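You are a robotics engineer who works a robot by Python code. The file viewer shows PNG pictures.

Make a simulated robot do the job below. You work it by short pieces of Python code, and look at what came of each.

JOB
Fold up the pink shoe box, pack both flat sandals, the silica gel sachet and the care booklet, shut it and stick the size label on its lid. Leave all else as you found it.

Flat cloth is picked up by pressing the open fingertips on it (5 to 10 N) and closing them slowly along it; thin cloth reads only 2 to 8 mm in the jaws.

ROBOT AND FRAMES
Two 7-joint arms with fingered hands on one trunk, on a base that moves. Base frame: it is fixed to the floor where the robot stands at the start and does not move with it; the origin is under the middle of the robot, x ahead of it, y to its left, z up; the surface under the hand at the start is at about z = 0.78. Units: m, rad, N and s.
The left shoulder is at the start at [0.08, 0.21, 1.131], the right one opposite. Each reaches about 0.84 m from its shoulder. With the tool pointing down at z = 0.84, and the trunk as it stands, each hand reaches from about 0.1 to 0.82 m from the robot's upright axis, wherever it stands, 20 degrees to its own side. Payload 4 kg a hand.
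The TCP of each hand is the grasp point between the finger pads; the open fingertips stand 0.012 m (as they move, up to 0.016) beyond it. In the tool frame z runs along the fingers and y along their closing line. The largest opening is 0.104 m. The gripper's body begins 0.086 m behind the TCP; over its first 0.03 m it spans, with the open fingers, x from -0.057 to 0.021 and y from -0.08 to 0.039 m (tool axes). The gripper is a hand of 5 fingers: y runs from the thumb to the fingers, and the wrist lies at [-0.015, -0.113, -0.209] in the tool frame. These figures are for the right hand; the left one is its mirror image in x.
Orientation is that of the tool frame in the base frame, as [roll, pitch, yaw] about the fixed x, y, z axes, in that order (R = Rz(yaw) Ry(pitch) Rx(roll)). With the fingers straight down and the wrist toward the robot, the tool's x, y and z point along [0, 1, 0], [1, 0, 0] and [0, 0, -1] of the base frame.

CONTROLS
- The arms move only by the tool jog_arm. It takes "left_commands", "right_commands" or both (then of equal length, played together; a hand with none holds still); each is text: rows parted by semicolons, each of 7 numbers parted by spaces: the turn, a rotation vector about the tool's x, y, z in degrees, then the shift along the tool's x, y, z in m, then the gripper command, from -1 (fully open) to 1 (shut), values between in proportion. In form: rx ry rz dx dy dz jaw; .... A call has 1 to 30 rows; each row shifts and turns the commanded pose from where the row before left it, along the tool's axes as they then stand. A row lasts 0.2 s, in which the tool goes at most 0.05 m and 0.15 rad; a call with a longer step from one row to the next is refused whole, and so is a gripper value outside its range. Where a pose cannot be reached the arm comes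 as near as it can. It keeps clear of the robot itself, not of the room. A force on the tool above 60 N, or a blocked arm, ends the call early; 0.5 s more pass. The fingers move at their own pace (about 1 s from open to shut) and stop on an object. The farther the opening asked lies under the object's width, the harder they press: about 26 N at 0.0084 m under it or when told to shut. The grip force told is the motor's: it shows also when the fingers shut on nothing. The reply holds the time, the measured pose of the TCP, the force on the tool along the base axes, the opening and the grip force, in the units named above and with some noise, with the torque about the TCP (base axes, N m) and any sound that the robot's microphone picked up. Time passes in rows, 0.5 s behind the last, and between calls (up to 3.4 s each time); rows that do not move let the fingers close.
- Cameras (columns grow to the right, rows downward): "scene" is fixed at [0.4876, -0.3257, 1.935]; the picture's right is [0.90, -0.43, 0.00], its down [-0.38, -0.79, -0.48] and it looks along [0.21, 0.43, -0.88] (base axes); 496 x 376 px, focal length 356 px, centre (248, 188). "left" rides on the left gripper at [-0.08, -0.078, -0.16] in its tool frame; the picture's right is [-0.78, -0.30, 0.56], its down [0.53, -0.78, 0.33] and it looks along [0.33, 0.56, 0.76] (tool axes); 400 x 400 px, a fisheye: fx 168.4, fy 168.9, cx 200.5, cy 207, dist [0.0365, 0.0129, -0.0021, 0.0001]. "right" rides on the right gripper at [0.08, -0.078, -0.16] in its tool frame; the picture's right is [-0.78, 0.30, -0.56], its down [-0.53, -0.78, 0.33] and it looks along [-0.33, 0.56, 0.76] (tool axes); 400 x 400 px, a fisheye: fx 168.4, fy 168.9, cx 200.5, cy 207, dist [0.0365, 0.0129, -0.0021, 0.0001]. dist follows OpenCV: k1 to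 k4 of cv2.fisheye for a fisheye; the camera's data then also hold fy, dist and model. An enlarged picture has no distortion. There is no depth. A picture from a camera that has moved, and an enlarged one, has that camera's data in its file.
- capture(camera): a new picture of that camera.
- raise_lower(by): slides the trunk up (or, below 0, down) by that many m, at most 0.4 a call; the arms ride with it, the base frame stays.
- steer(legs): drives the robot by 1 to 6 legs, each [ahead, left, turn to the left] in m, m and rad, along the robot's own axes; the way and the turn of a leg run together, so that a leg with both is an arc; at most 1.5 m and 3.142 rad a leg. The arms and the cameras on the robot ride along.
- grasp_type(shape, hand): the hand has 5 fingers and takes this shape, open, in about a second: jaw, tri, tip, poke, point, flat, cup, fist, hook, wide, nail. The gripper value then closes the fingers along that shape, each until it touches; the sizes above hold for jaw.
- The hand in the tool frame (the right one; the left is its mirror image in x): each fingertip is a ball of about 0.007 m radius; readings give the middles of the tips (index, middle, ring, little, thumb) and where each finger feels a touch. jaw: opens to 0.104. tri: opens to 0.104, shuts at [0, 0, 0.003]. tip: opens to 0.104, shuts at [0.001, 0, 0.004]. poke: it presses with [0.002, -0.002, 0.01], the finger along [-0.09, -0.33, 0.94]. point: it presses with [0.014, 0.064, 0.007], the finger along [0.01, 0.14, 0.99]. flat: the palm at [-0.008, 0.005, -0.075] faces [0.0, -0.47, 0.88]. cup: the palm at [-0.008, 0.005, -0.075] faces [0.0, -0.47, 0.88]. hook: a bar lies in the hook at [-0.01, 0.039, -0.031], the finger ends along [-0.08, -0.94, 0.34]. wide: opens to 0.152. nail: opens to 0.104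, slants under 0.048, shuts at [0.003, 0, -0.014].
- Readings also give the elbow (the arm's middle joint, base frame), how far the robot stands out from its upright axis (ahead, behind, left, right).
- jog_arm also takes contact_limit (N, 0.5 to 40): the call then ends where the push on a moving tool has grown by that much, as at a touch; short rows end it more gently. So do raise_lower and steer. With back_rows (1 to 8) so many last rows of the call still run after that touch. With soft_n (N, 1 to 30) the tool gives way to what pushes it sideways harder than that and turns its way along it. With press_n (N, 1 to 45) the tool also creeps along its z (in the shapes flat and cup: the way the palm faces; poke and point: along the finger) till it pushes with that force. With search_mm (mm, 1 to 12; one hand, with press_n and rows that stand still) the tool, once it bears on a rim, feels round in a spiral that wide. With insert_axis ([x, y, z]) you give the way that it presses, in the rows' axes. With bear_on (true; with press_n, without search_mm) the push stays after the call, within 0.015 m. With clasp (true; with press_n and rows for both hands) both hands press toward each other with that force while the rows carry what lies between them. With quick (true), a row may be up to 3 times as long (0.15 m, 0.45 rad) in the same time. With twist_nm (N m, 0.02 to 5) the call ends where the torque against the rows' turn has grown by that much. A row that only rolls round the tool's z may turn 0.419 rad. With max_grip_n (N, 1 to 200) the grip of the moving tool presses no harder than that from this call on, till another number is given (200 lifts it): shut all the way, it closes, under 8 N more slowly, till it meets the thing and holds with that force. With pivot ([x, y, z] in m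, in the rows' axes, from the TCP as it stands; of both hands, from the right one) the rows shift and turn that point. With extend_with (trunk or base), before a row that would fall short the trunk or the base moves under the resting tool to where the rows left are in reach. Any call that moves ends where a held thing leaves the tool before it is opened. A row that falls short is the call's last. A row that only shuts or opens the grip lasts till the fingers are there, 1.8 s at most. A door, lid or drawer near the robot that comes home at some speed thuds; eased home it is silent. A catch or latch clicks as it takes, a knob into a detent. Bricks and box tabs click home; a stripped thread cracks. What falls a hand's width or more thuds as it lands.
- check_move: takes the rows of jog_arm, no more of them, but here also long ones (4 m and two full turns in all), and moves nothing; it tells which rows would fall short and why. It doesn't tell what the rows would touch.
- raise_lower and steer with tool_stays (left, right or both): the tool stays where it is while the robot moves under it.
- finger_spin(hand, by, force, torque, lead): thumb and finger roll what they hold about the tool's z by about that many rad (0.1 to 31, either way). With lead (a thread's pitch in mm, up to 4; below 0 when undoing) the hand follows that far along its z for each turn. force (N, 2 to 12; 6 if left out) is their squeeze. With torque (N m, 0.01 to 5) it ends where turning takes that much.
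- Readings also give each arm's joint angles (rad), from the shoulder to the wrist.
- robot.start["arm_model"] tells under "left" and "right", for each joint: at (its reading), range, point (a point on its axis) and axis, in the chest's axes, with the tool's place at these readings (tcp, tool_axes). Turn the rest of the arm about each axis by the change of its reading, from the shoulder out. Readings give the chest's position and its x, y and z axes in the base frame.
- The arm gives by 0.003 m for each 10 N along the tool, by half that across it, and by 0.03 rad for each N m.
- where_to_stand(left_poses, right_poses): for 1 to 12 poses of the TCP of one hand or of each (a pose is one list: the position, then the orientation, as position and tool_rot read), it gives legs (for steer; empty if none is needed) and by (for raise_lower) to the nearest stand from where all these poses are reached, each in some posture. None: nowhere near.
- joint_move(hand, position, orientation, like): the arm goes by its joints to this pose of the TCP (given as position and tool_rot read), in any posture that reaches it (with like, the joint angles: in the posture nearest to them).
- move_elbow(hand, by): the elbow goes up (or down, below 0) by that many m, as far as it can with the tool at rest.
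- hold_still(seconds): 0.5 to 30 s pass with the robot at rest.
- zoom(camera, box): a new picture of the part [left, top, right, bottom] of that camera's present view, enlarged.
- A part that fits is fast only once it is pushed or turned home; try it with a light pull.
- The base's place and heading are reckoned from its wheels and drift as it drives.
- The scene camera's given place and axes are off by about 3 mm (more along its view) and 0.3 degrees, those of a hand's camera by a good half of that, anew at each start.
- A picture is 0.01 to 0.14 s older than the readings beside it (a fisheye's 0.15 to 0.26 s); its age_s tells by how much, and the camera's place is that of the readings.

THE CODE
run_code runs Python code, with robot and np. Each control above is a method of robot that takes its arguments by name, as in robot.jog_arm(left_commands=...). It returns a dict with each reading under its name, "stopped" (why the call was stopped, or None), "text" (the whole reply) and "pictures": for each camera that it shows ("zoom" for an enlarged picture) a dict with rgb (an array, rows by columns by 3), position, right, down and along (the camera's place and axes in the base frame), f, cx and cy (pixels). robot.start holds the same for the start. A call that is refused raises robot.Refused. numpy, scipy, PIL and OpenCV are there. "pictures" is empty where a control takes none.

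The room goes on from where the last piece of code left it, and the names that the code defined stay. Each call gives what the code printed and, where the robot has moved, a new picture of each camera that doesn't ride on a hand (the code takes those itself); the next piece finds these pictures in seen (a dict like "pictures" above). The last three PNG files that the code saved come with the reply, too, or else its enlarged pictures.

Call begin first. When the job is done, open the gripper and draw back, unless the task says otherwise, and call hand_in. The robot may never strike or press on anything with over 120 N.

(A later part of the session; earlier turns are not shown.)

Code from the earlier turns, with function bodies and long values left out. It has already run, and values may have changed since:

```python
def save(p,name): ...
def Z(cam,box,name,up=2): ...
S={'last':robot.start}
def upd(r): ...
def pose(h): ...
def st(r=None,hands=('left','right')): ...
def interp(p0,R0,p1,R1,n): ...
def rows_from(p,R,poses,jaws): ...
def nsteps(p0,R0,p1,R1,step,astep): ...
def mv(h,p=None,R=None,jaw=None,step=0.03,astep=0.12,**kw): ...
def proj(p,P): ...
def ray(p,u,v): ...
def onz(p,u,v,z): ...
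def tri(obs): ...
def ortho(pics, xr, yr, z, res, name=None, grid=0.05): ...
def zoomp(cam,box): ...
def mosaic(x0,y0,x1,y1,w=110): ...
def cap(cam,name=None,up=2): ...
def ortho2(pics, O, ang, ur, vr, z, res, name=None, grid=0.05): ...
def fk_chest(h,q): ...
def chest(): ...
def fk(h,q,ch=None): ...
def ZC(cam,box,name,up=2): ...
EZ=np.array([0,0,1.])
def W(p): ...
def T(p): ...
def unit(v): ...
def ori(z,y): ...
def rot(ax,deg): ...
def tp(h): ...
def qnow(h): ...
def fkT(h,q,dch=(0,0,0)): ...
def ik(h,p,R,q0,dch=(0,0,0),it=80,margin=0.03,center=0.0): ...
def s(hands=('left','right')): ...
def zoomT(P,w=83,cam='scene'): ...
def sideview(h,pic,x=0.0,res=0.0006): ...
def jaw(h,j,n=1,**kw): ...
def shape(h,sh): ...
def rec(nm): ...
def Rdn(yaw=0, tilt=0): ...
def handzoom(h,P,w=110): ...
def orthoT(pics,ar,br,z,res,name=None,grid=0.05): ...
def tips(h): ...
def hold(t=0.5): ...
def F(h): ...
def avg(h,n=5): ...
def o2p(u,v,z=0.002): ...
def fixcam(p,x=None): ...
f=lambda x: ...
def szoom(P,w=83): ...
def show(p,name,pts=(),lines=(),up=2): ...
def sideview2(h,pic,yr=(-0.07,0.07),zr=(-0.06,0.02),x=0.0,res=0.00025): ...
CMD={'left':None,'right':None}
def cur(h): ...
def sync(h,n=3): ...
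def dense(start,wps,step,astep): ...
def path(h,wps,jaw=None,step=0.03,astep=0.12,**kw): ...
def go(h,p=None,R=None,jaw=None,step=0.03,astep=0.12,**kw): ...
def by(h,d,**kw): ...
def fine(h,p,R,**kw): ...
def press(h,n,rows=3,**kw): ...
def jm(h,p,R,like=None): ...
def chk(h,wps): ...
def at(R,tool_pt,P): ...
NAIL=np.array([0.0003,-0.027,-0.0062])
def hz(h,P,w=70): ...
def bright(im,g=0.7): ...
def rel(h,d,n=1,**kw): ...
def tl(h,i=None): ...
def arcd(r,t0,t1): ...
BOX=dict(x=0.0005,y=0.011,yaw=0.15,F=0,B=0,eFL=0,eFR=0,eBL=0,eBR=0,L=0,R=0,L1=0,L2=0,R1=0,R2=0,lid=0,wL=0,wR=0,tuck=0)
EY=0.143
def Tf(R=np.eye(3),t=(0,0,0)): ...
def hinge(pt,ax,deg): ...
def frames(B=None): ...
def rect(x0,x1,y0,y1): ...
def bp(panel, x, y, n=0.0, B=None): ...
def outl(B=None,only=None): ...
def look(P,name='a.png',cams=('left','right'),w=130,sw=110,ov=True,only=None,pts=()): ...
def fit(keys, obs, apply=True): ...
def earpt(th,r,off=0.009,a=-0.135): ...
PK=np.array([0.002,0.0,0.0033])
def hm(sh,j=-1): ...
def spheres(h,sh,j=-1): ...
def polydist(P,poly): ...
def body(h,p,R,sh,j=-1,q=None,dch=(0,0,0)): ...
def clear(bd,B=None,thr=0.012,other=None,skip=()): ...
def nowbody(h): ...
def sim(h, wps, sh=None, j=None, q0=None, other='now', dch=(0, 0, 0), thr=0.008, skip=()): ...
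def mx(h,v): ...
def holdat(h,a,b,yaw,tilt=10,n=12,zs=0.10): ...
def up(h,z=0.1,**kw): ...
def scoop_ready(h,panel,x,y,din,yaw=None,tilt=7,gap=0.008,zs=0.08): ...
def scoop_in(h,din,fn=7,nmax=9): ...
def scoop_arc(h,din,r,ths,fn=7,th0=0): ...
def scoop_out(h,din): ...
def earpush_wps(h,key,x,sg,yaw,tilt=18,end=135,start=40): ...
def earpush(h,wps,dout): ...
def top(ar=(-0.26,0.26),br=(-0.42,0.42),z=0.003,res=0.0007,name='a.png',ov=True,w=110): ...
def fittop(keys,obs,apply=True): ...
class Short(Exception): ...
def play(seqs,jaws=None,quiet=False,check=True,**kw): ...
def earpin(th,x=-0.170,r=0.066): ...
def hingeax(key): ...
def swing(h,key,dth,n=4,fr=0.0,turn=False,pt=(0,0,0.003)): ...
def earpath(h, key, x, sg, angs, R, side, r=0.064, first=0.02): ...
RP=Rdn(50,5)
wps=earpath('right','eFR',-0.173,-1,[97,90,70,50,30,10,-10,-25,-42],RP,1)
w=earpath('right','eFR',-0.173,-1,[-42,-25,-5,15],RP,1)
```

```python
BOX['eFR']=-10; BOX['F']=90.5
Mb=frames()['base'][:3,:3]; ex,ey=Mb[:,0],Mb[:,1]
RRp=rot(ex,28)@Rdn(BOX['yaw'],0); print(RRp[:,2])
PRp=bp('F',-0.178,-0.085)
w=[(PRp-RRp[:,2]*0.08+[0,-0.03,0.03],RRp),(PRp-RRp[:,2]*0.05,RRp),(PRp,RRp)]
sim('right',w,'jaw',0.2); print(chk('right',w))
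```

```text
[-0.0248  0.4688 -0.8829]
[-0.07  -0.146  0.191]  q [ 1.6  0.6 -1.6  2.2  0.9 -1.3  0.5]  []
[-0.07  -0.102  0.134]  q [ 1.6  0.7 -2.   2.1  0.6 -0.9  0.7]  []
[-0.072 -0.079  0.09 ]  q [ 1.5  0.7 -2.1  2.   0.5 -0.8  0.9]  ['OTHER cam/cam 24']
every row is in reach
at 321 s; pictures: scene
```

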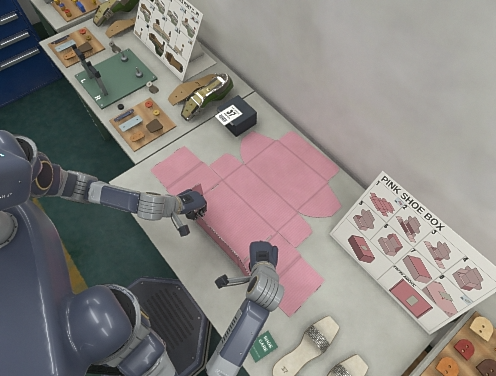

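```python
def bear(h,n,d=(0,0,-1),k=0.00028,it=5):
    d=unit(d)
    for i in range(it):
        hold(0.5); e=n+F(h)@d
        if abs(e)<1.5: break
        rel(h,d*np.clip(e*k,-0.003,0.003),2)
    return F(h).round(1)
go('right',w[0][0],RRp); shape('right','jaw'); go('right',w[1][0],RRp,jaw=0.2); fine('right',PRp,RRp,step=0.015)
jaw('right',1,max_grip_n=25); print(bear('right',8)); s()
jaw('left',0.2); print(bear('right',10)); up('left',0.08); shape('left','poke')
RP=Rdn(-45,5)
wps=earpath('left','eFL',-0.173,1,[92,85,70,50,30,10,-10,-25,-38],RP,1)
sim('left',wps,'poke'); print(chk('left',[w[:2] for w in wps]))
look(bp('F',-0.15,0.1),cams=('right','scene'),w=130,sw=110);
```

```text
[ 2.3 -2.2  7.7]
t 335.0 stopped: None {}
  left p [-0.0812  0.0595  0.0846] z [ 0.01 -0.   -1.  ] y [1.   0.05 0.01] F [-2.7  0.4  9.4] gap 0.0 gf 25.2 q [ 0.83  0.39 -1.77  1.94 -0.18 -1.52  1.05] {'left_touch': [[-0.0058, 0.0011, 0.0042], [0.0101, 0.0012, 0.0033], [0.0276, -0.0004, -0.0016], [0.0433, 0.0011, -0.0122], [0.0001, -0.0016, 0.003]]}
  right p [-0.0699 -0.0806  0.0888] z [-0.02  0.47 -0.88] y [1.   0.06 0.01] F [ 2.3 -2.2  7.7] gap 0.0 gf 24.5 q [ 1.58  0.66 -2.11  1.98  0.51 -0.8   0.78] {'right_touch': [[0.007, 0.0003, 0.0044], [-0.0132, -0.0006, 0.0027], [-0.0273, 0.0001, -0.0005], [-0.0429, -0.0004, -0.0122], [-0.0001, -0.0034, 0.0031]]}
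[-0.7 -2.2 10.5]
[-0.018  0.131  0.088] {'eFL': 92} q [ 1.2  0.7 -1.7  1.8  0.9 -0.9 -0.2]  ['eFL/thumbM 5']
[-0.018  0.151  0.088] {'eFL': 85} q [ 1.2  0.7 -1.7  1.8  0.9 -0.9 -0.3]  ['eFL/indexT 1']
[-0.02   0.167  0.088] {'eFL': 70} q [ 1.3  0.7 -1.7  1.8  1.  -0.9 -0.4]  ['eFL/indexT 1']
[-0.03   0.188  0.088] {'eFL': 50} q [ 1.4  0.7 -1.7  1.8  1.  -0.9 -0.4]  ['eFL/indexT 1']
[-0.046  0.203  0.088] {'eFL': 30} q [ 1.5  0.8 -1.8  1.8  1.1 -0.9 -0.5]  ['eFL/indexT 1']
[-0.066  0.213  0.088] {'eFL': 10} q [ 1.6  0.8 -1.9  1.9  1.1 -0.9 -0.5]  ['eFL/indexT 1']
[-0.089  0.215  0.088] {'eFL': -10} q [ 1.6  0.9 -2.   1.9  1.1 -0.8 -0.5]  ['eFL/indexT 1']
[-0.105  0.211  0.088] {'eFL': -25} q [ 1.6  1.  -2.1  2.   1.1 -0.7 -0.4]  ['eFL/indexT 0']
[-0.118  0.204  0.089] {'eFL': -38} q [ 1.6  1.1 -2.2  2.   1.1 -0.6 -0.3]  ['eFL/indexM -1']
every row is in reach
at 342 s; pictures: scene, a.png
```

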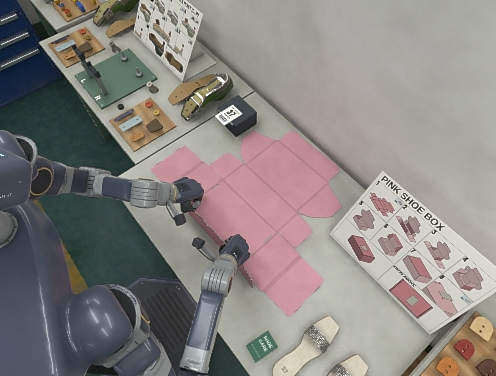

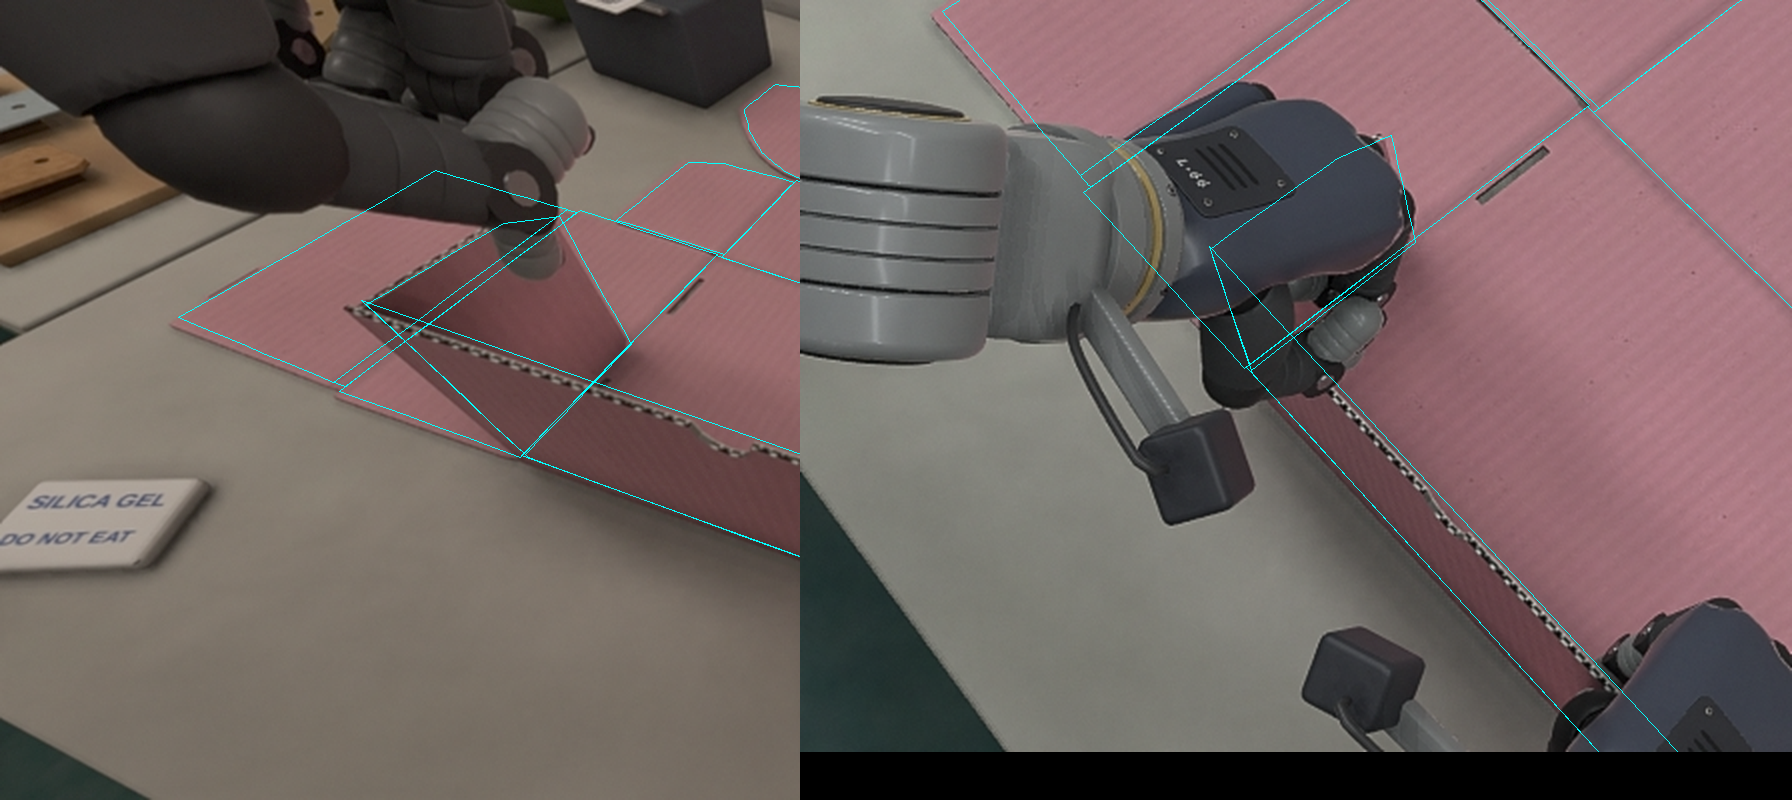

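```python
BOX.update(F=89,x=0.0115)
wps=earpath('left','eFL',-0.173,1,[92,85,70,50,30,10,-10,-25,-38],RP,1)
go('left',wps[0][0]+[0,0,0.06],RP); fine('left',wps[0][0],RP,step=0.015)
path('left',[w[:2] for w in wps[1:6]],step=0.012); hold(0.5); print(10,F('right').round(1),F('left').round(1))
for w in wps[6:]:
    go('left',w[0],RP,step=0.006); hold(0.5); print(w[2],F('right').round(1),F('left').round(1))
    if np.linalg.norm(F('left'))>4: break
w=earpath('left','eFL',-0.173,1,[-38,-25,-5,15],RP,1)
path('left',[x[:2] for x in w[1:]]+[(w[-1][0]+[0,0,0.06],RP)],step=0.012)
BOX['eFL']=-5; look(bp('F',-0.15,0.17),cams=('left','scene'),w=130,sw=110);
```

```text
10 [-0.4 -3.8 10.2] [0.4 0.8 0.5]
{'eFL': -10} [-0.9 -4.  10.5] [ 0.4 -0.5  1.3]
{'eFL': -25} [-1.2 -4.6 11. ] [0.9 0.5 0.8]
{'eFL': -38} [-1.2 -4.7 10.8] [ 1.   0.5 -0.4]
at 359 s; pictures: scene, a.png
```

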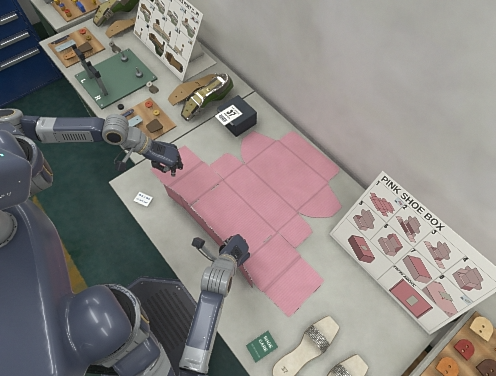

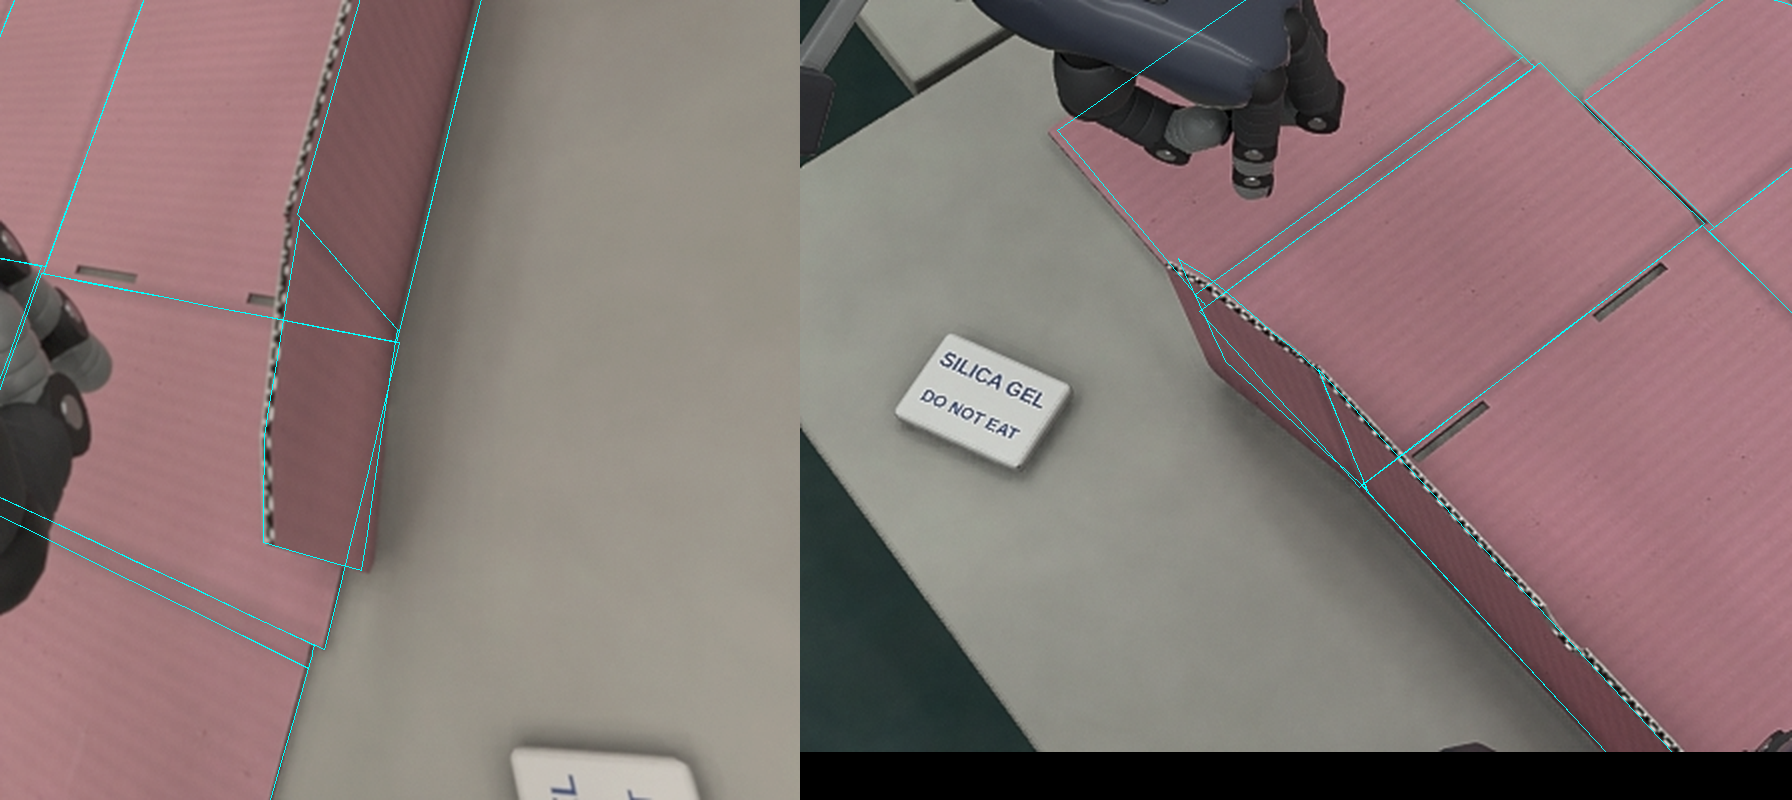

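```python
BOX.update(F=89.5,eFL=-7,x=0.0105,yaw=3.3)
def hold2_pose(h,x,y,yaw,tilt=0,roll=0):
    R=Rdn(yaw+BOX['yaw'],tilt); R=R@rot((0,1,0),roll); return bp('base',x,y)*[1,1,0]+[0,0,0.0135],R
def hold2(h,x,y,yaw,n=15,j=-0.8,zs=0.15,roll=0):
    P,R=hold2_pose(h,x,y,yaw,0,roll)
    go(h,P+[0,0,zs],R)
    if S['last'][h+'_shape']!='jaw': shape(h,'jaw')
    path(h,[(P+[0,0,0.03],R)],jaw=j); fine(h,P+[0,0,0.005],R,step=0.012)
    for k in range(3):
        press(h,n,rows=5,bear_on=True)
        if F(h)[2]>0.7*n: break
    print(h,'hold',tp(h)[0],F(h).round(1),[t is not None for t in S['last'].get(h+'_touch',[])])
P,R=hold2_pose('left',0.045,0.06,-80)
ql=sim('left',[(P+[0,0,0.15],R),(P,R),(P,R,{'F':130})],'jaw',-0.8); lb=body('left',P,R,'jaw',-0.8,ql)
o,ax=hingeax('F'); p0,R0=tp('right')
w=[(o+rot(ax,d)@(p0-o),rot(ax,d*0.75)@R0,{'F':90+d}) for d in(0,20,40)]
sim('right',w,'jaw',0.97,other=lb); print(chk('right',[x[:2] for x in w]))
```

```text
[0.052 0.073 0.164]  q [ 0.6  1.2 -1.4  1.3  1.6 -1.1 -0.7]  []
[0.052 0.073 0.014]  q [ 0.5  0.9 -1.4  1.   1.4 -1.  -1. ]  ['base/middleT -0', 'B/ringT 6', 'table/middleT 3']
[0.052 0.073 0.014] {'F': 130} q [ 0.5  0.8 -1.4  1.   1.4 -1.  -1. ]  ['base/middleT -0', 'B/ringT 6', 'table/middleT 3']
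[-0.07  -0.08   0.088] {'F': 90} q [ 1.5  0.8 -2.1  2.   0.5 -0.8  0.9]  ['F/thumbT -7', 'eFR/littleM 7']
[-0.04  -0.078  0.082] {'F': 110} q [ 1.1  0.8 -1.7  1.8  0.8 -1.   0.9]  ['F/thumbT -7', 'eFR/littleM 6']
[-0.015 -0.077  0.065] {'F': 130} q [ 0.8  0.9 -1.5  1.5  1.1 -1.2  0.8]  ['F/thumbT -7', 'eFR/littleM 5']
every row is in reach
at 359 s; pictures: scene
```

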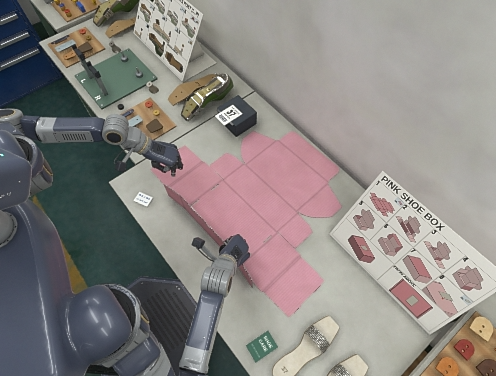

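```python
hold2('left',0.04,0.06,-80)
swing('right','F',38,10,fr=2,turn=True); print(F('left').round(1))
BOX['F']=127; look(bp('F',-0.15,0.1),cams=('right','scene'),w=150,sw=130);
```

```text
left hold [0.0454 0.0736 0.0132] [-2.6  2.8 14.6] [False, True, False, False, True]
ang 96 r 0.084 Frad 6.7 M 0.14 Fax -2.6 
ang 101 r 0.085 Frad 4.0 M 0.10 Fax -1.7 
ang 104 r 0.085 Frad 3.6 M 0.08 Fax 0.2 
ang 107 r 0.086 Frad 4.7 M 0.16 Fax 0.2 
ang 112 r 0.085 Frad 2.7 M 0.15 Fax 1.2 
ang 116 r 0.086 Frad 1.3 M 0.18 Fax 0.7 
ang 119 r 0.086 Frad 4.5 M 0.13 Fax 1.1 
ang 123 r 0.086 Frad 3.8 M 0.13 Fax 0.0 
ang 127 r 0.087 Frad 2.2 M 0.15 Fax 0.4 
ang 131 r 0.087 Frad 0.4 M 0.20 Fax -0.2 
[-1.4 -0.1 15.9]
at 378 s; pictures: scene, a.png
```

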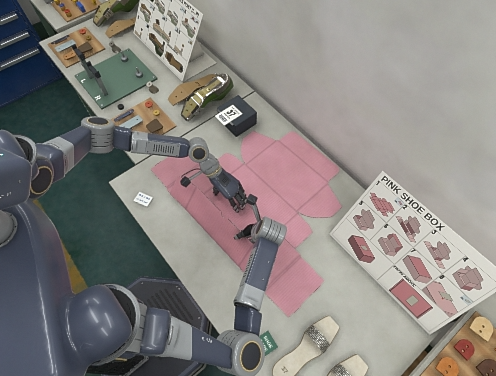

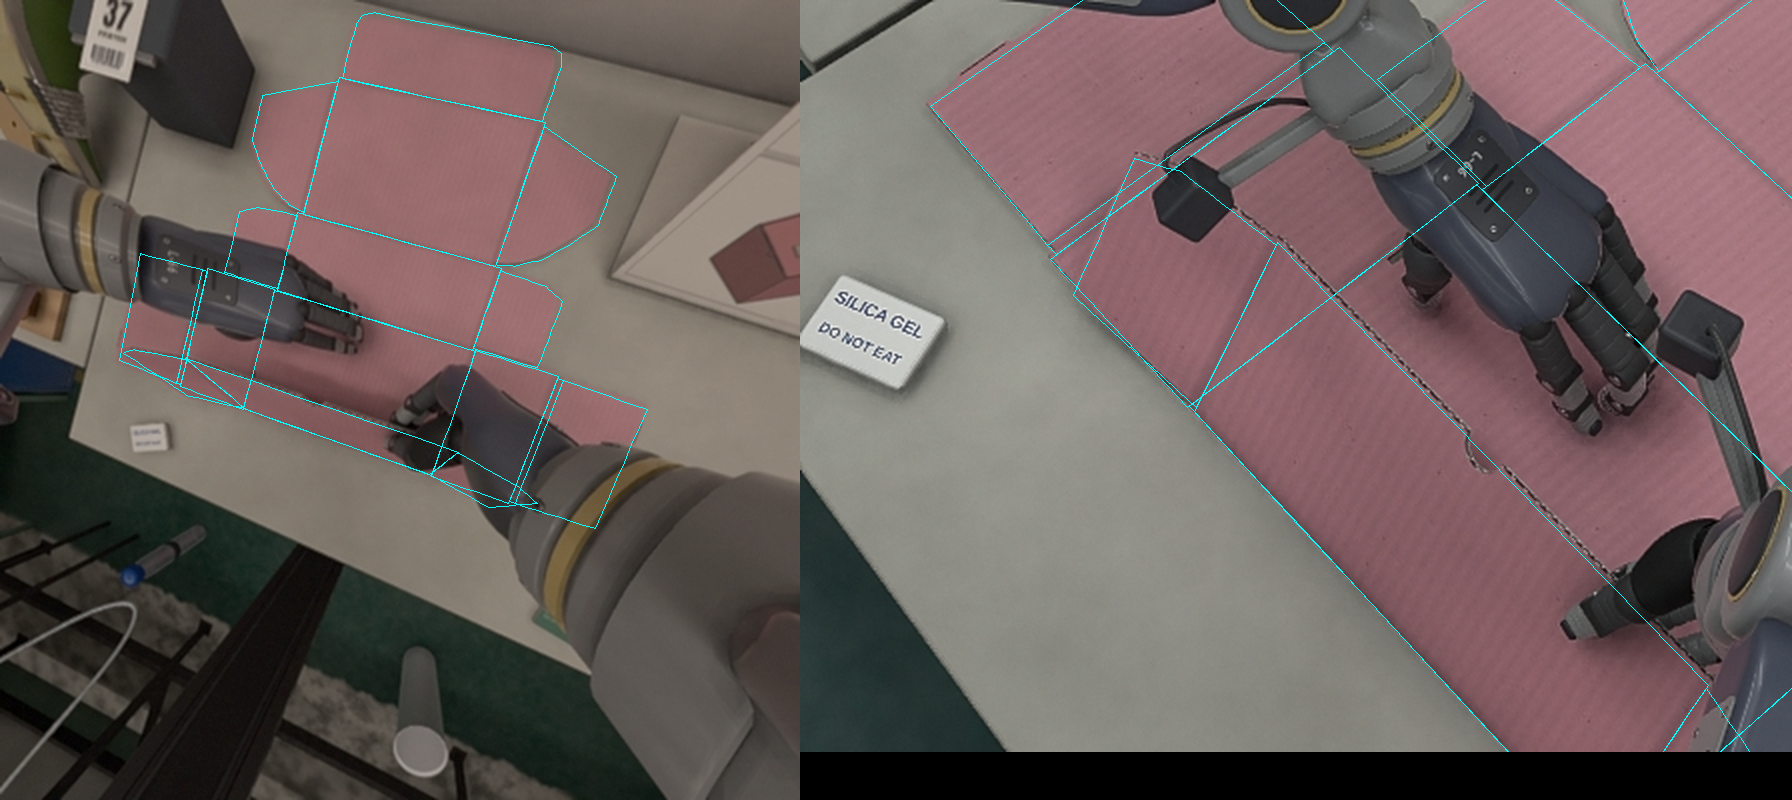

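```python
swing('right','F',-36,6,fr=1,turn=True); jaw('right',0.2); hold(1.0); s(['right'])
BOX['F']=90; look(bp('F',-0.15,0.05),cams=('right','scene'),w=150,sw=110);
```

```text
ang 125 r 0.086 Frad 4.9 M 0.28 Fax -2.0 
ang 118 r 0.086 Frad 0.9 M 0.14 Fax 1.2 
ang 113 r 0.087 Frad 1.4 M -0.01 Fax 1.9 
ang 106 r 0.086 Frad 0.7 M 0.05 Fax 0.3 
ang 102 r 0.086 Frad 1.1 M 0.06 Fax 1.4 
ang 94 r 0.087 Frad 0.6 M 0.00 Fax -0.3 
t 386.6 stopped: None {}
  right p [-0.067  -0.0785  0.0886] z [-0.05  0.47 -0.88] y [ 1.    0.05 -0.03] F [-0.1  0.2 -0.4] gap 0.039 gf 0.1 q [ 1.54  0.63 -2.04  1.96  0.55 -0.87  0.76] {}
at 387 s; pictures: scene, a.png
```

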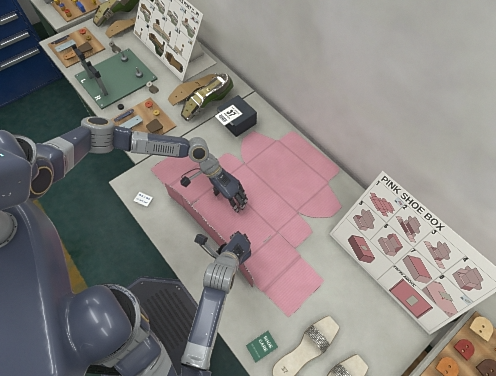

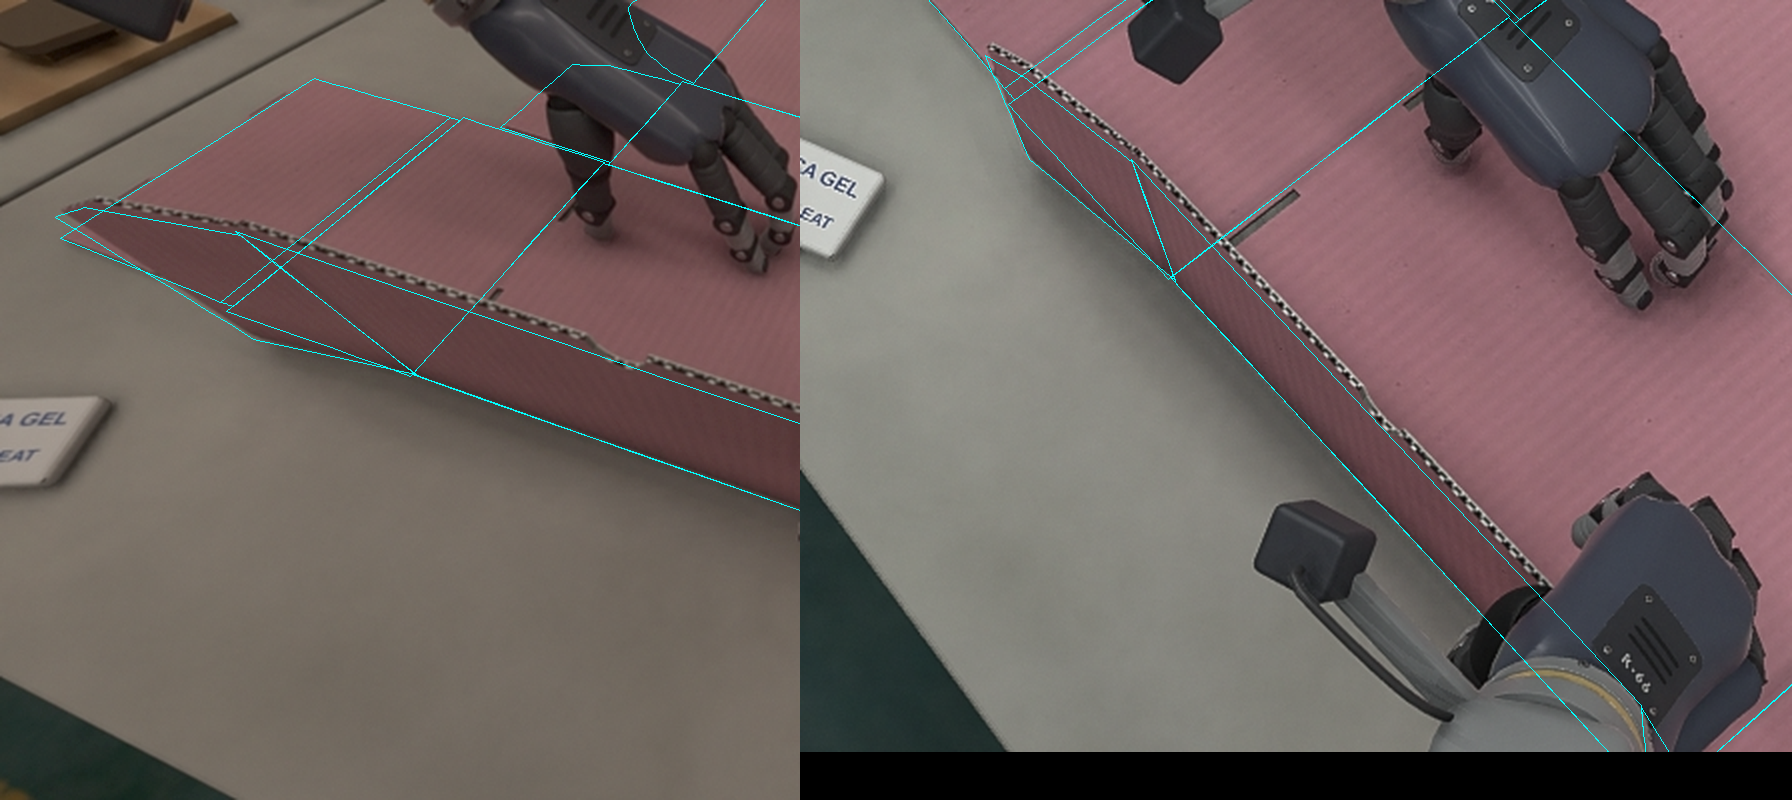

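```python
BOX['F']=93.5
p,R=tp('right'); path('right',[(p-R[:,2]*0.06,R),([-0.07,-0.25,0.2],Rdn(50,10)),([-0.1,-0.28,0.2],Rdn(115,25))]); s(['right'])
p2=cap('right'); im=bright(show(p2,None,lines=[[[-0.248,0.4,0],[-0.248,-0.6,0]],[[-0.469,0.013,-0.5],[-0.469,0.013,0.6]],[[-0.369,0.013,-0.3],[-0.369,0.013,0.6]],[[-0.269,0.013,-0.3],[-0.269,0.013,0.6]],[[-0.55,0.013,0.1],[-0.25,0.013,0.1]],[[-0.55,0.013,0.2],[-0.25,0.013,0.2]]]),0.6); im.save('a.png')
```

```text
t 391.2 stopped: None {}
  right p [-0.099  -0.2812  0.2013] z [-0.17  0.39 -0.91] y [-0.38  0.82  0.42] F [-0.3 -0.1  0.5] gap 0.039 gf 0.2 q [ 1.2   1.19 -1.49  1.18  2.2  -1.92 -1.86] {}
at 391 s; pictures: scene, a.png
```

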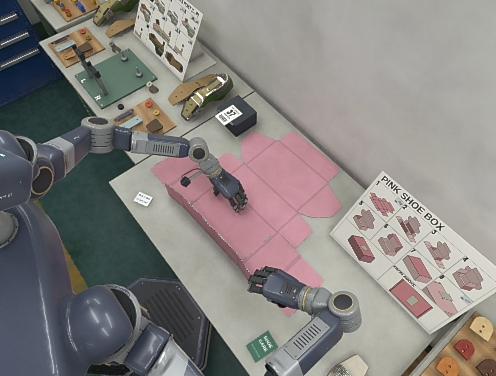

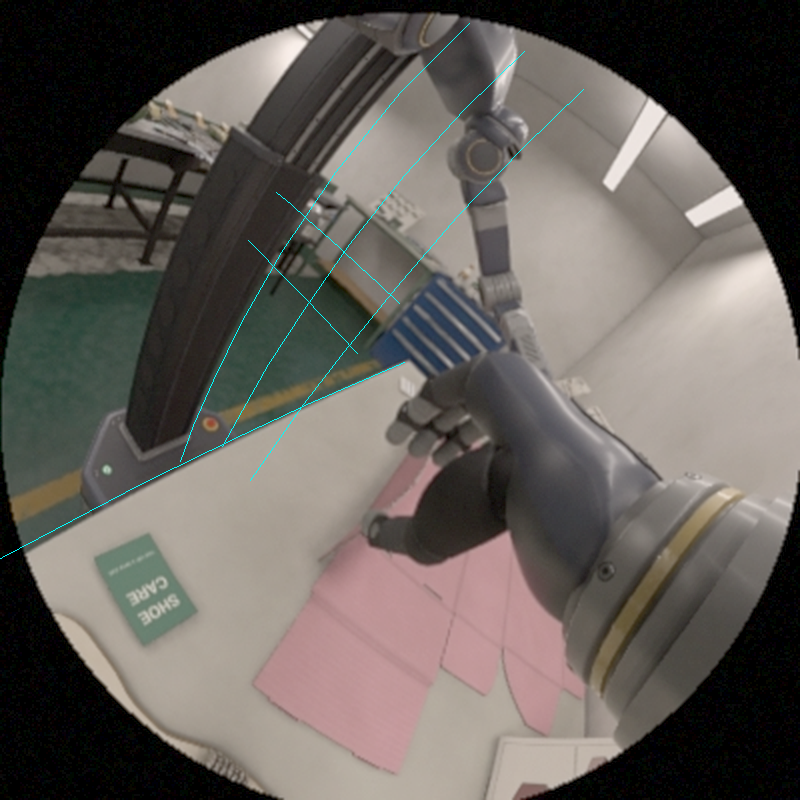

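```python
dch=np.array([0.075,-0.05,-0.08]); q0=np.array([1.0,0.8,-1.3,1.3,1.5,-1.3,-1.3])
FT=np.array([-0.0114,0.1002,-0.0131])
yb=BOX['yaw']
RR=Rdn(80,7); print('scoop'); sim('right',[(at(RR,NAIL,bp('eBR',0.14,-0.228,0,dict(BOX,eBR=t))),RR,{'eBR':t}) for t in(0,45)],'nail',0.1,q0=q0,other=None,dch=dch)
print('wedge'); RF=Rdn(90+yb,26)
w=[(at(RF,FT,bp('B',0.165,y)*[1,1,0]+[0,0,0.008]),RF,{'eBR':e,'B':b}) for y,e,b in[(-0.25,12,0),(-0.2,20,0),(-0.16,25,5),(-0.12,15,14)]]
q=sim('right',w,'flat',q0=q0,other=None,dch=dch,thr=0.012)
```

```text
scoop
[ 0.168 -0.182 -0.001] {'eBR': 0} q [ 0.6  0.9 -1.1  0.9  1.6 -1.2 -1.4]  ['eBR/thumbT -0', 'table/thumbT 1']
[ 0.167 -0.157  0.059] {'eBR': 45} q [ 0.6  1.  -1.1  1.1  1.6 -1.3 -1.2]  ['eBR/thumbT -0']
wedge
[ 0.183 -0.314 -0.048] {'eBR': 12, 'B': 0} q [ 0.5  1.1 -0.9  0.1  1.8 -1.6 -2.2] UNREACH 0.025 0.15 ['board/wrist -9', 'table/middleT 1']
[ 0.18  -0.264 -0.048] {'eBR': 20, 'B': 0} q [ 0.4  1.1 -0.8  0.1  1.8 -1.6 -2.2] UNREACH 0.016 0.10 ['eBR/indexT 3', 'board/wrist -6', 'table/middleT 1']
[ 0.178 -0.224 -0.048] {'eBR': 25, 'B': 5} q [ 0.3  1.  -0.8  0.1  1.7 -1.6 -2.2] UNREACH 0.011 0.06 ['B/middleT 9', 'eBR/indexT -4', 'wR/littleT 4', 'board/wrist -4', 'table/middleT 1']
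[ 0.176 -0.185 -0.048] {'eBR': 15, 'B': 14} q [ 0.3  1.  -0.7  0.1  1.7 -1.5 -2.1] UNREACH 0.006 0.04 ['B/indexT -8', 'lid/ringT 7', 'eBR/palm -12', 'wR/littleM 1', 'board/wrist -2', 'table/middleT 1']
at 391 s; pictures: none, as the robot has not moved
```

```python
go('right',[-0.1,-0.33,0.22],Rdn(50,10))
press('left',7,rows=4); print(F('left').round(1))
p,R=tp('left'); c=np.array([BOX['x'],BOX['y'],0]); Q=rot(EZ,-1.8)
p1=c+Q@(p-c)+[-0.045,0,0]; 
r=play({'left':interp(p,R,p1,Q@R,12)},press_n=7); print(F('left').round(1))
BOX['x']-=0.045; BOX['yaw']-=1.8
up('left',0.17); go('left',[-0.08,0.3,0.22],Rdn(-50,10))
M=top()
```

```text
[0.5 0.1 7.7]
[1.9 0.7 6.1]
at 401 s; pictures: scene, a.png
```

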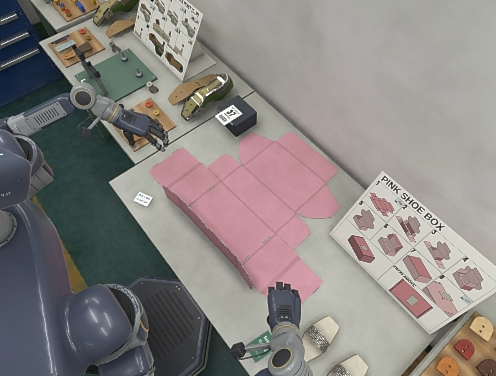

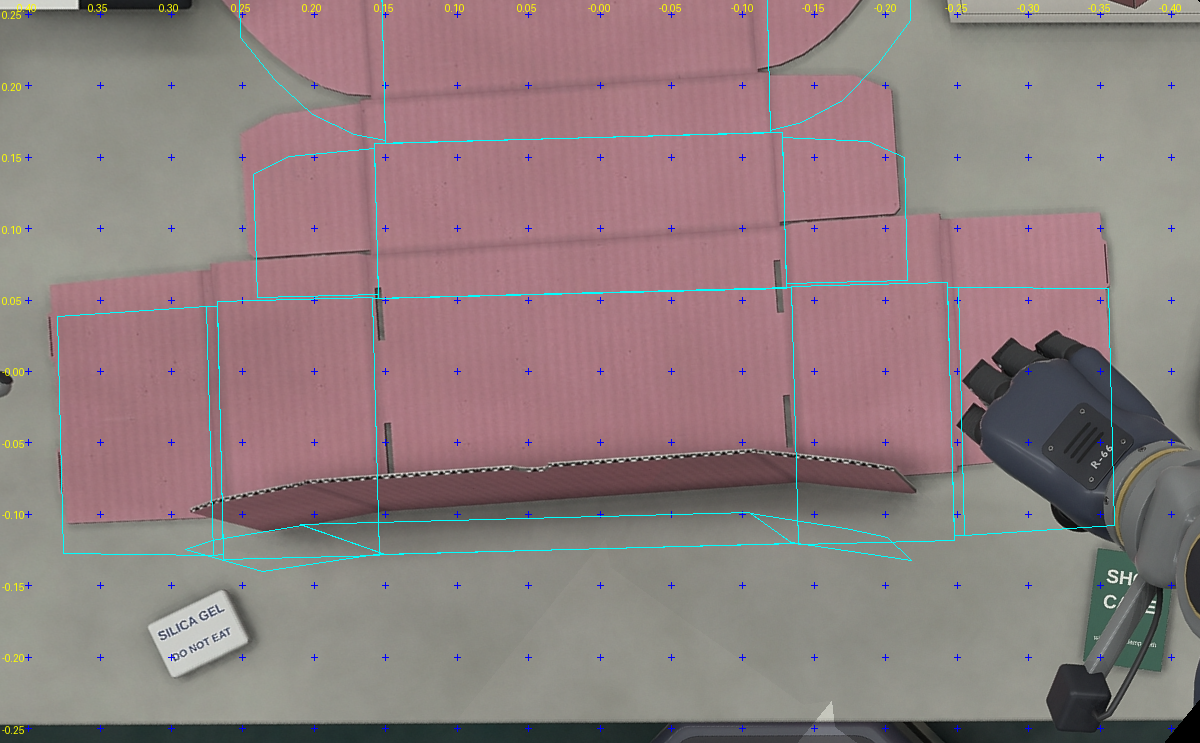

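```python
fittop(['x','y','yaw','F'],[('base',0.066,0.14,378,289),('base',0.029,0.14,381,339),('base',-0.029,0.14,387,423),('base',0.066,-0.14,777,260),('base',0.029,-0.14,780,312),('base',-0.029,-0.14,787,395),('base',-0.066,-0.14,790,446),('F',-0.197,-0.143,756,451),('F',-0.197,0.143,305,483)])
def pinch_front(h,y,depth=0.022,roll=0,grip=20,zs=0.08):
    M=frames(); R=rot(M['base'][:3,0],roll)@Rdn(BOX['yaw'],0); P=bp('F',-0.197+depth,y)
    go(h,P-R[:,2]*zs,R)
    if S['last'][h+'_shape']!='jaw': shape(h,'jaw')
    go(h,P-R[:,2]*0.04,R,jaw=0.2); fine(h,P,R,step=0.015); jaw(h,1,max_grip_n=grip); hold(0.5); print(h,'pinch',F(h).round(1),S['last'][h+'_grasp_force'])
def carry(h,dx,dy,dyaw,n=10):
    p,R=cur(h); c=np.array([BOX['x'],BOX['y'],0]); Q=rot(EZ,dyaw)
    r=play({h:interp(p,R,c+Q@(p-c)+[dx,dy,0],Q@R,n)}); BOX['x']+=dx; BOX['y']+=dy; BOX['yaw']+=dyaw; print(F(h).round(1))
pinch_front('left',0.035,depth=0.03)
carry('left',-0.034-BOX['x'],0.012-BOX['y'],1.0-BOX['yaw'])
jaw('left',0.2); up('left',0.1); go('left',[-0.1,0.3,0.22],Rdn(-50,10))
M=top()
```

```text
{'x': 0.0028, 'y': 0.0113, 'yaw': 4.0732, 'F': 91.0555} resid [-0. -1.  0.  1.  0. -0. -0. -1.  0. -0. -1. -0.  0.  1. -1.  0.  1. -0.]
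left pinch [-0.4  0.2 -0.2] 19.8
[ 0.7  0.1 -0.2]
at 419 s; pictures: scene, a.png
```

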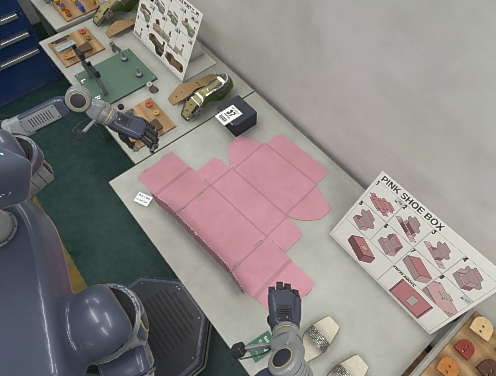

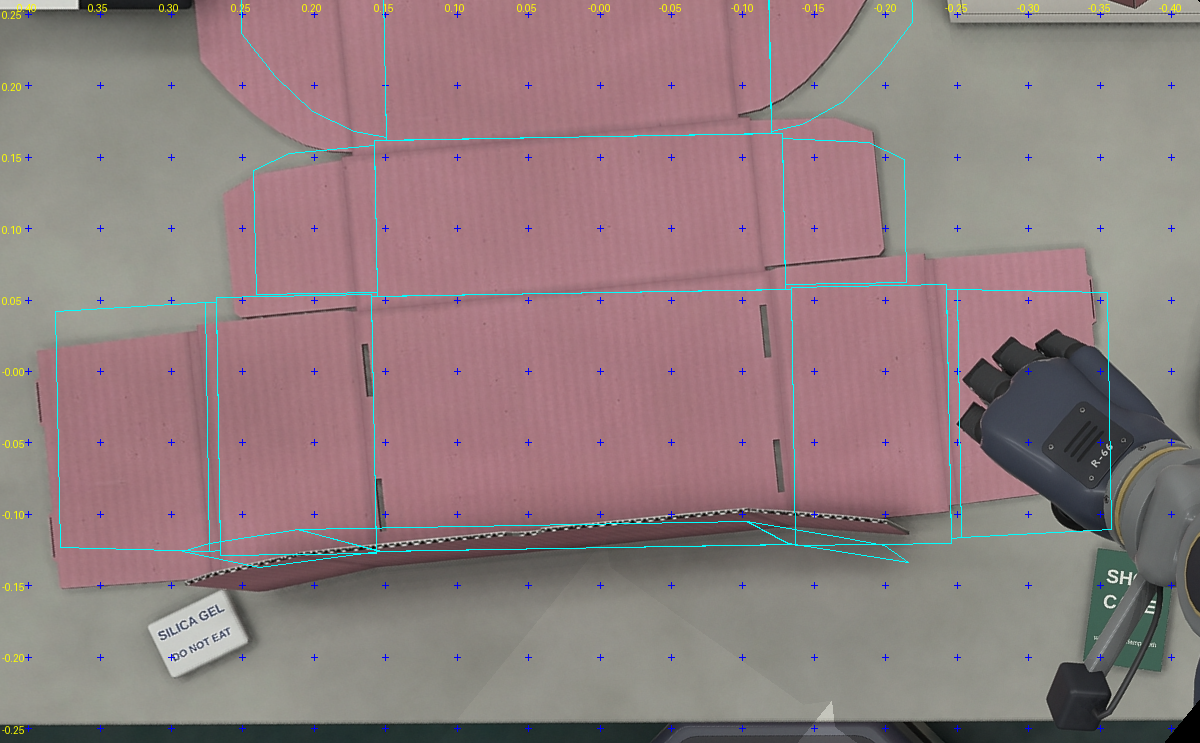

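```python
fittop(['x','y','yaw','F'],[('base',0.066,0.14,364,345),('base',0.029,0.14,369,396),('base',-0.029,0.14,379,479),('base',0.066,-0.14,763,305),('base',0.029,-0.14,768,357),('base',-0.029,-0.14,776,440),('base',-0.066,-0.14,781,491),('F',-0.197,-0.143,748,510),('F',-0.197,0.143,298,555)])
pinch_front('right',-0.11,depth=0.035,grip=10)
by('right',[-0.026,0.0,0],step=0.003); print(F('right').round(1))
jaw('right',0.2); up('right',0.1); go('right',[-0.15,-0.38,0.22],Rdn(40,10))
M=top()
```

```text
{'x': -0.0327, 'y': 0.019, 'yaw': 5.6976, 'F': 87.6379} resid [ 0. -1.  1.  1. -1.  0. -1. -1. -0.  0. -0. -1.  0.  1. -1.  0.  1. -0.]
right pinch [ 0.1 -0.5 -0.2] 9.9
[ 0.6 -1.2  3.7]
Traceback (most recent call last):
  File "code60", line 5, in <module>
    jaw('right',0.2); up('right',0.1); go('right',[-0.15,-0.38,0.22],Rdn(40,10))
                                       ~~^^^^^^^^^^^^^^^^^^^^^^^^^^^^^^^^^^^^^^^
  File "code19", line 39, in go
    def go(h,p=None,R=None,jaw=None,step=0.03,astep=0.12,**kw): return path(h,[(p,R)],jaw,step,astep,**kw)
                                                                       ~~~~^^^^^^^^^^^^^^^^^^^^^^^^^^^^^^^
  File "code19", line 38, in path
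    return play({h:dense(cur(h),wps,step,astep)},**kw)
  File "code34", line 9, in play
    if 'fall short' in t: raise Short(t.split('\n')[0][:400])
                          ^^^^^^^^^^^^^^^^^^^^^^^^^^^^^^^^^^^
Short: right hand would fall short: row 6, 7, 8, 9, 10 (row 6: the arm would meet the robot's body; short by 0.008 m and 0.017 rad; another posture of the arm reaches the last pose; with extend_with the robot looks for a place from which the rows are in reach)
at 434 s; pictures: scene
```

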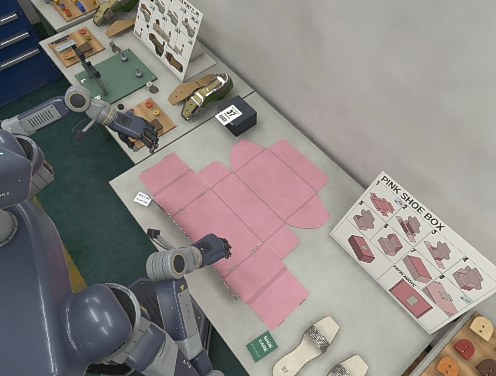

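```python
s(); print(T(S['last']['right_elbow']))
def elb(h,b):
    r=upd(robot.move_elbow(hand=h,by=b)); print(h,'elbow',T(r[h+'_elbow']),np.round(r[h+'_joint angles'],2))
print(chk('right',[([-0.02,-0.15,0.2],Rdn(40,10)),([-0.05,-0.36,0.22],Rdn(50,10))]))
```

```text
t 434.3 stopped: None {}
  left p [-0.1002  0.3011  0.2193] z [ 0.11 -0.14 -0.98] y [ 0.63 -0.75  0.18] F [1.  0.9 0.2] gap 0.0409 gf 0.1 q [ 1.8   1.19 -1.6   1.98  1.78 -1.08 -0.82] {}
  right p [-0.1399 -0.1011  0.1731] z [ 0.  0. -1.] y [1.  0.1 0. ] F [0.3 0.3 0.8] gap 0.0403 gf 0.1 q [ 1.24  0.59 -1.99  2.41  0.06 -1.67  0.88] {}
[-0.3506 -0.3685  0.228 ]
every row is in reach
at 434 s; pictures: scene
```

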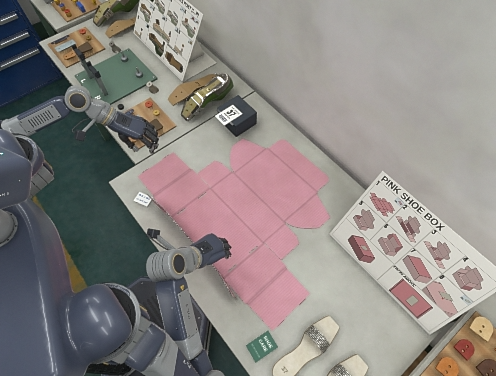

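```python
path('right',[([-0.02,-0.15,0.2],Rdn(40,10)),([-0.03,-0.3,0.25],Rdn(55,15))])
go('left',[-0.03,0.3,0.25],Rdn(-55,15))
r=upd(robot.steer(legs=[[0.06,-0.04,0]])); CMD.update(left=None,right=None); print(r['robot x, y, heading'],r['stopped'])
r=upd(robot.raise_lower(by=-0.08)); print(T(r['chest position'])); s()
HR=[hz('right',[a,b,0],100) for a,b in[(0,-0.14),(0,0.14),(0.12,0),(0.12,-0.2)]]
orthoT(HR,(-0.22,0.22),(-0.27,0.27),0.003,0.0005,'a.png')
M=top((-0.22,0.22),(-0.27,0.27),res=0.0005,name='b.png')
```

```text
[0.2446, 0.0245, 0.253] None
[-0.4083 -0.0282  0.3948]
t 441.4 stopped: None {}
  left p [0.0326 0.2609 0.1723] z [ 0.15 -0.21 -0.97] y [ 0.55 -0.79  0.26] F [-0.3  0.4  0. ] gap 0.0409 gf 0.1 q [ 1.53  1.22 -1.45  1.72  1.93 -1.12 -0.93] {}
  right p [ 0.0297 -0.3434  0.1717] z [ 0.15  0.21 -0.97] y [0.55 0.79 0.26] F [-0.9 -1.2  0. ] gap 0.0403 gf 0.1 q [ 1.54  1.11 -1.32  1.66  1.85 -1.29 -0.96] {}
at 441 s; pictures: scene, a.png, b.png
```

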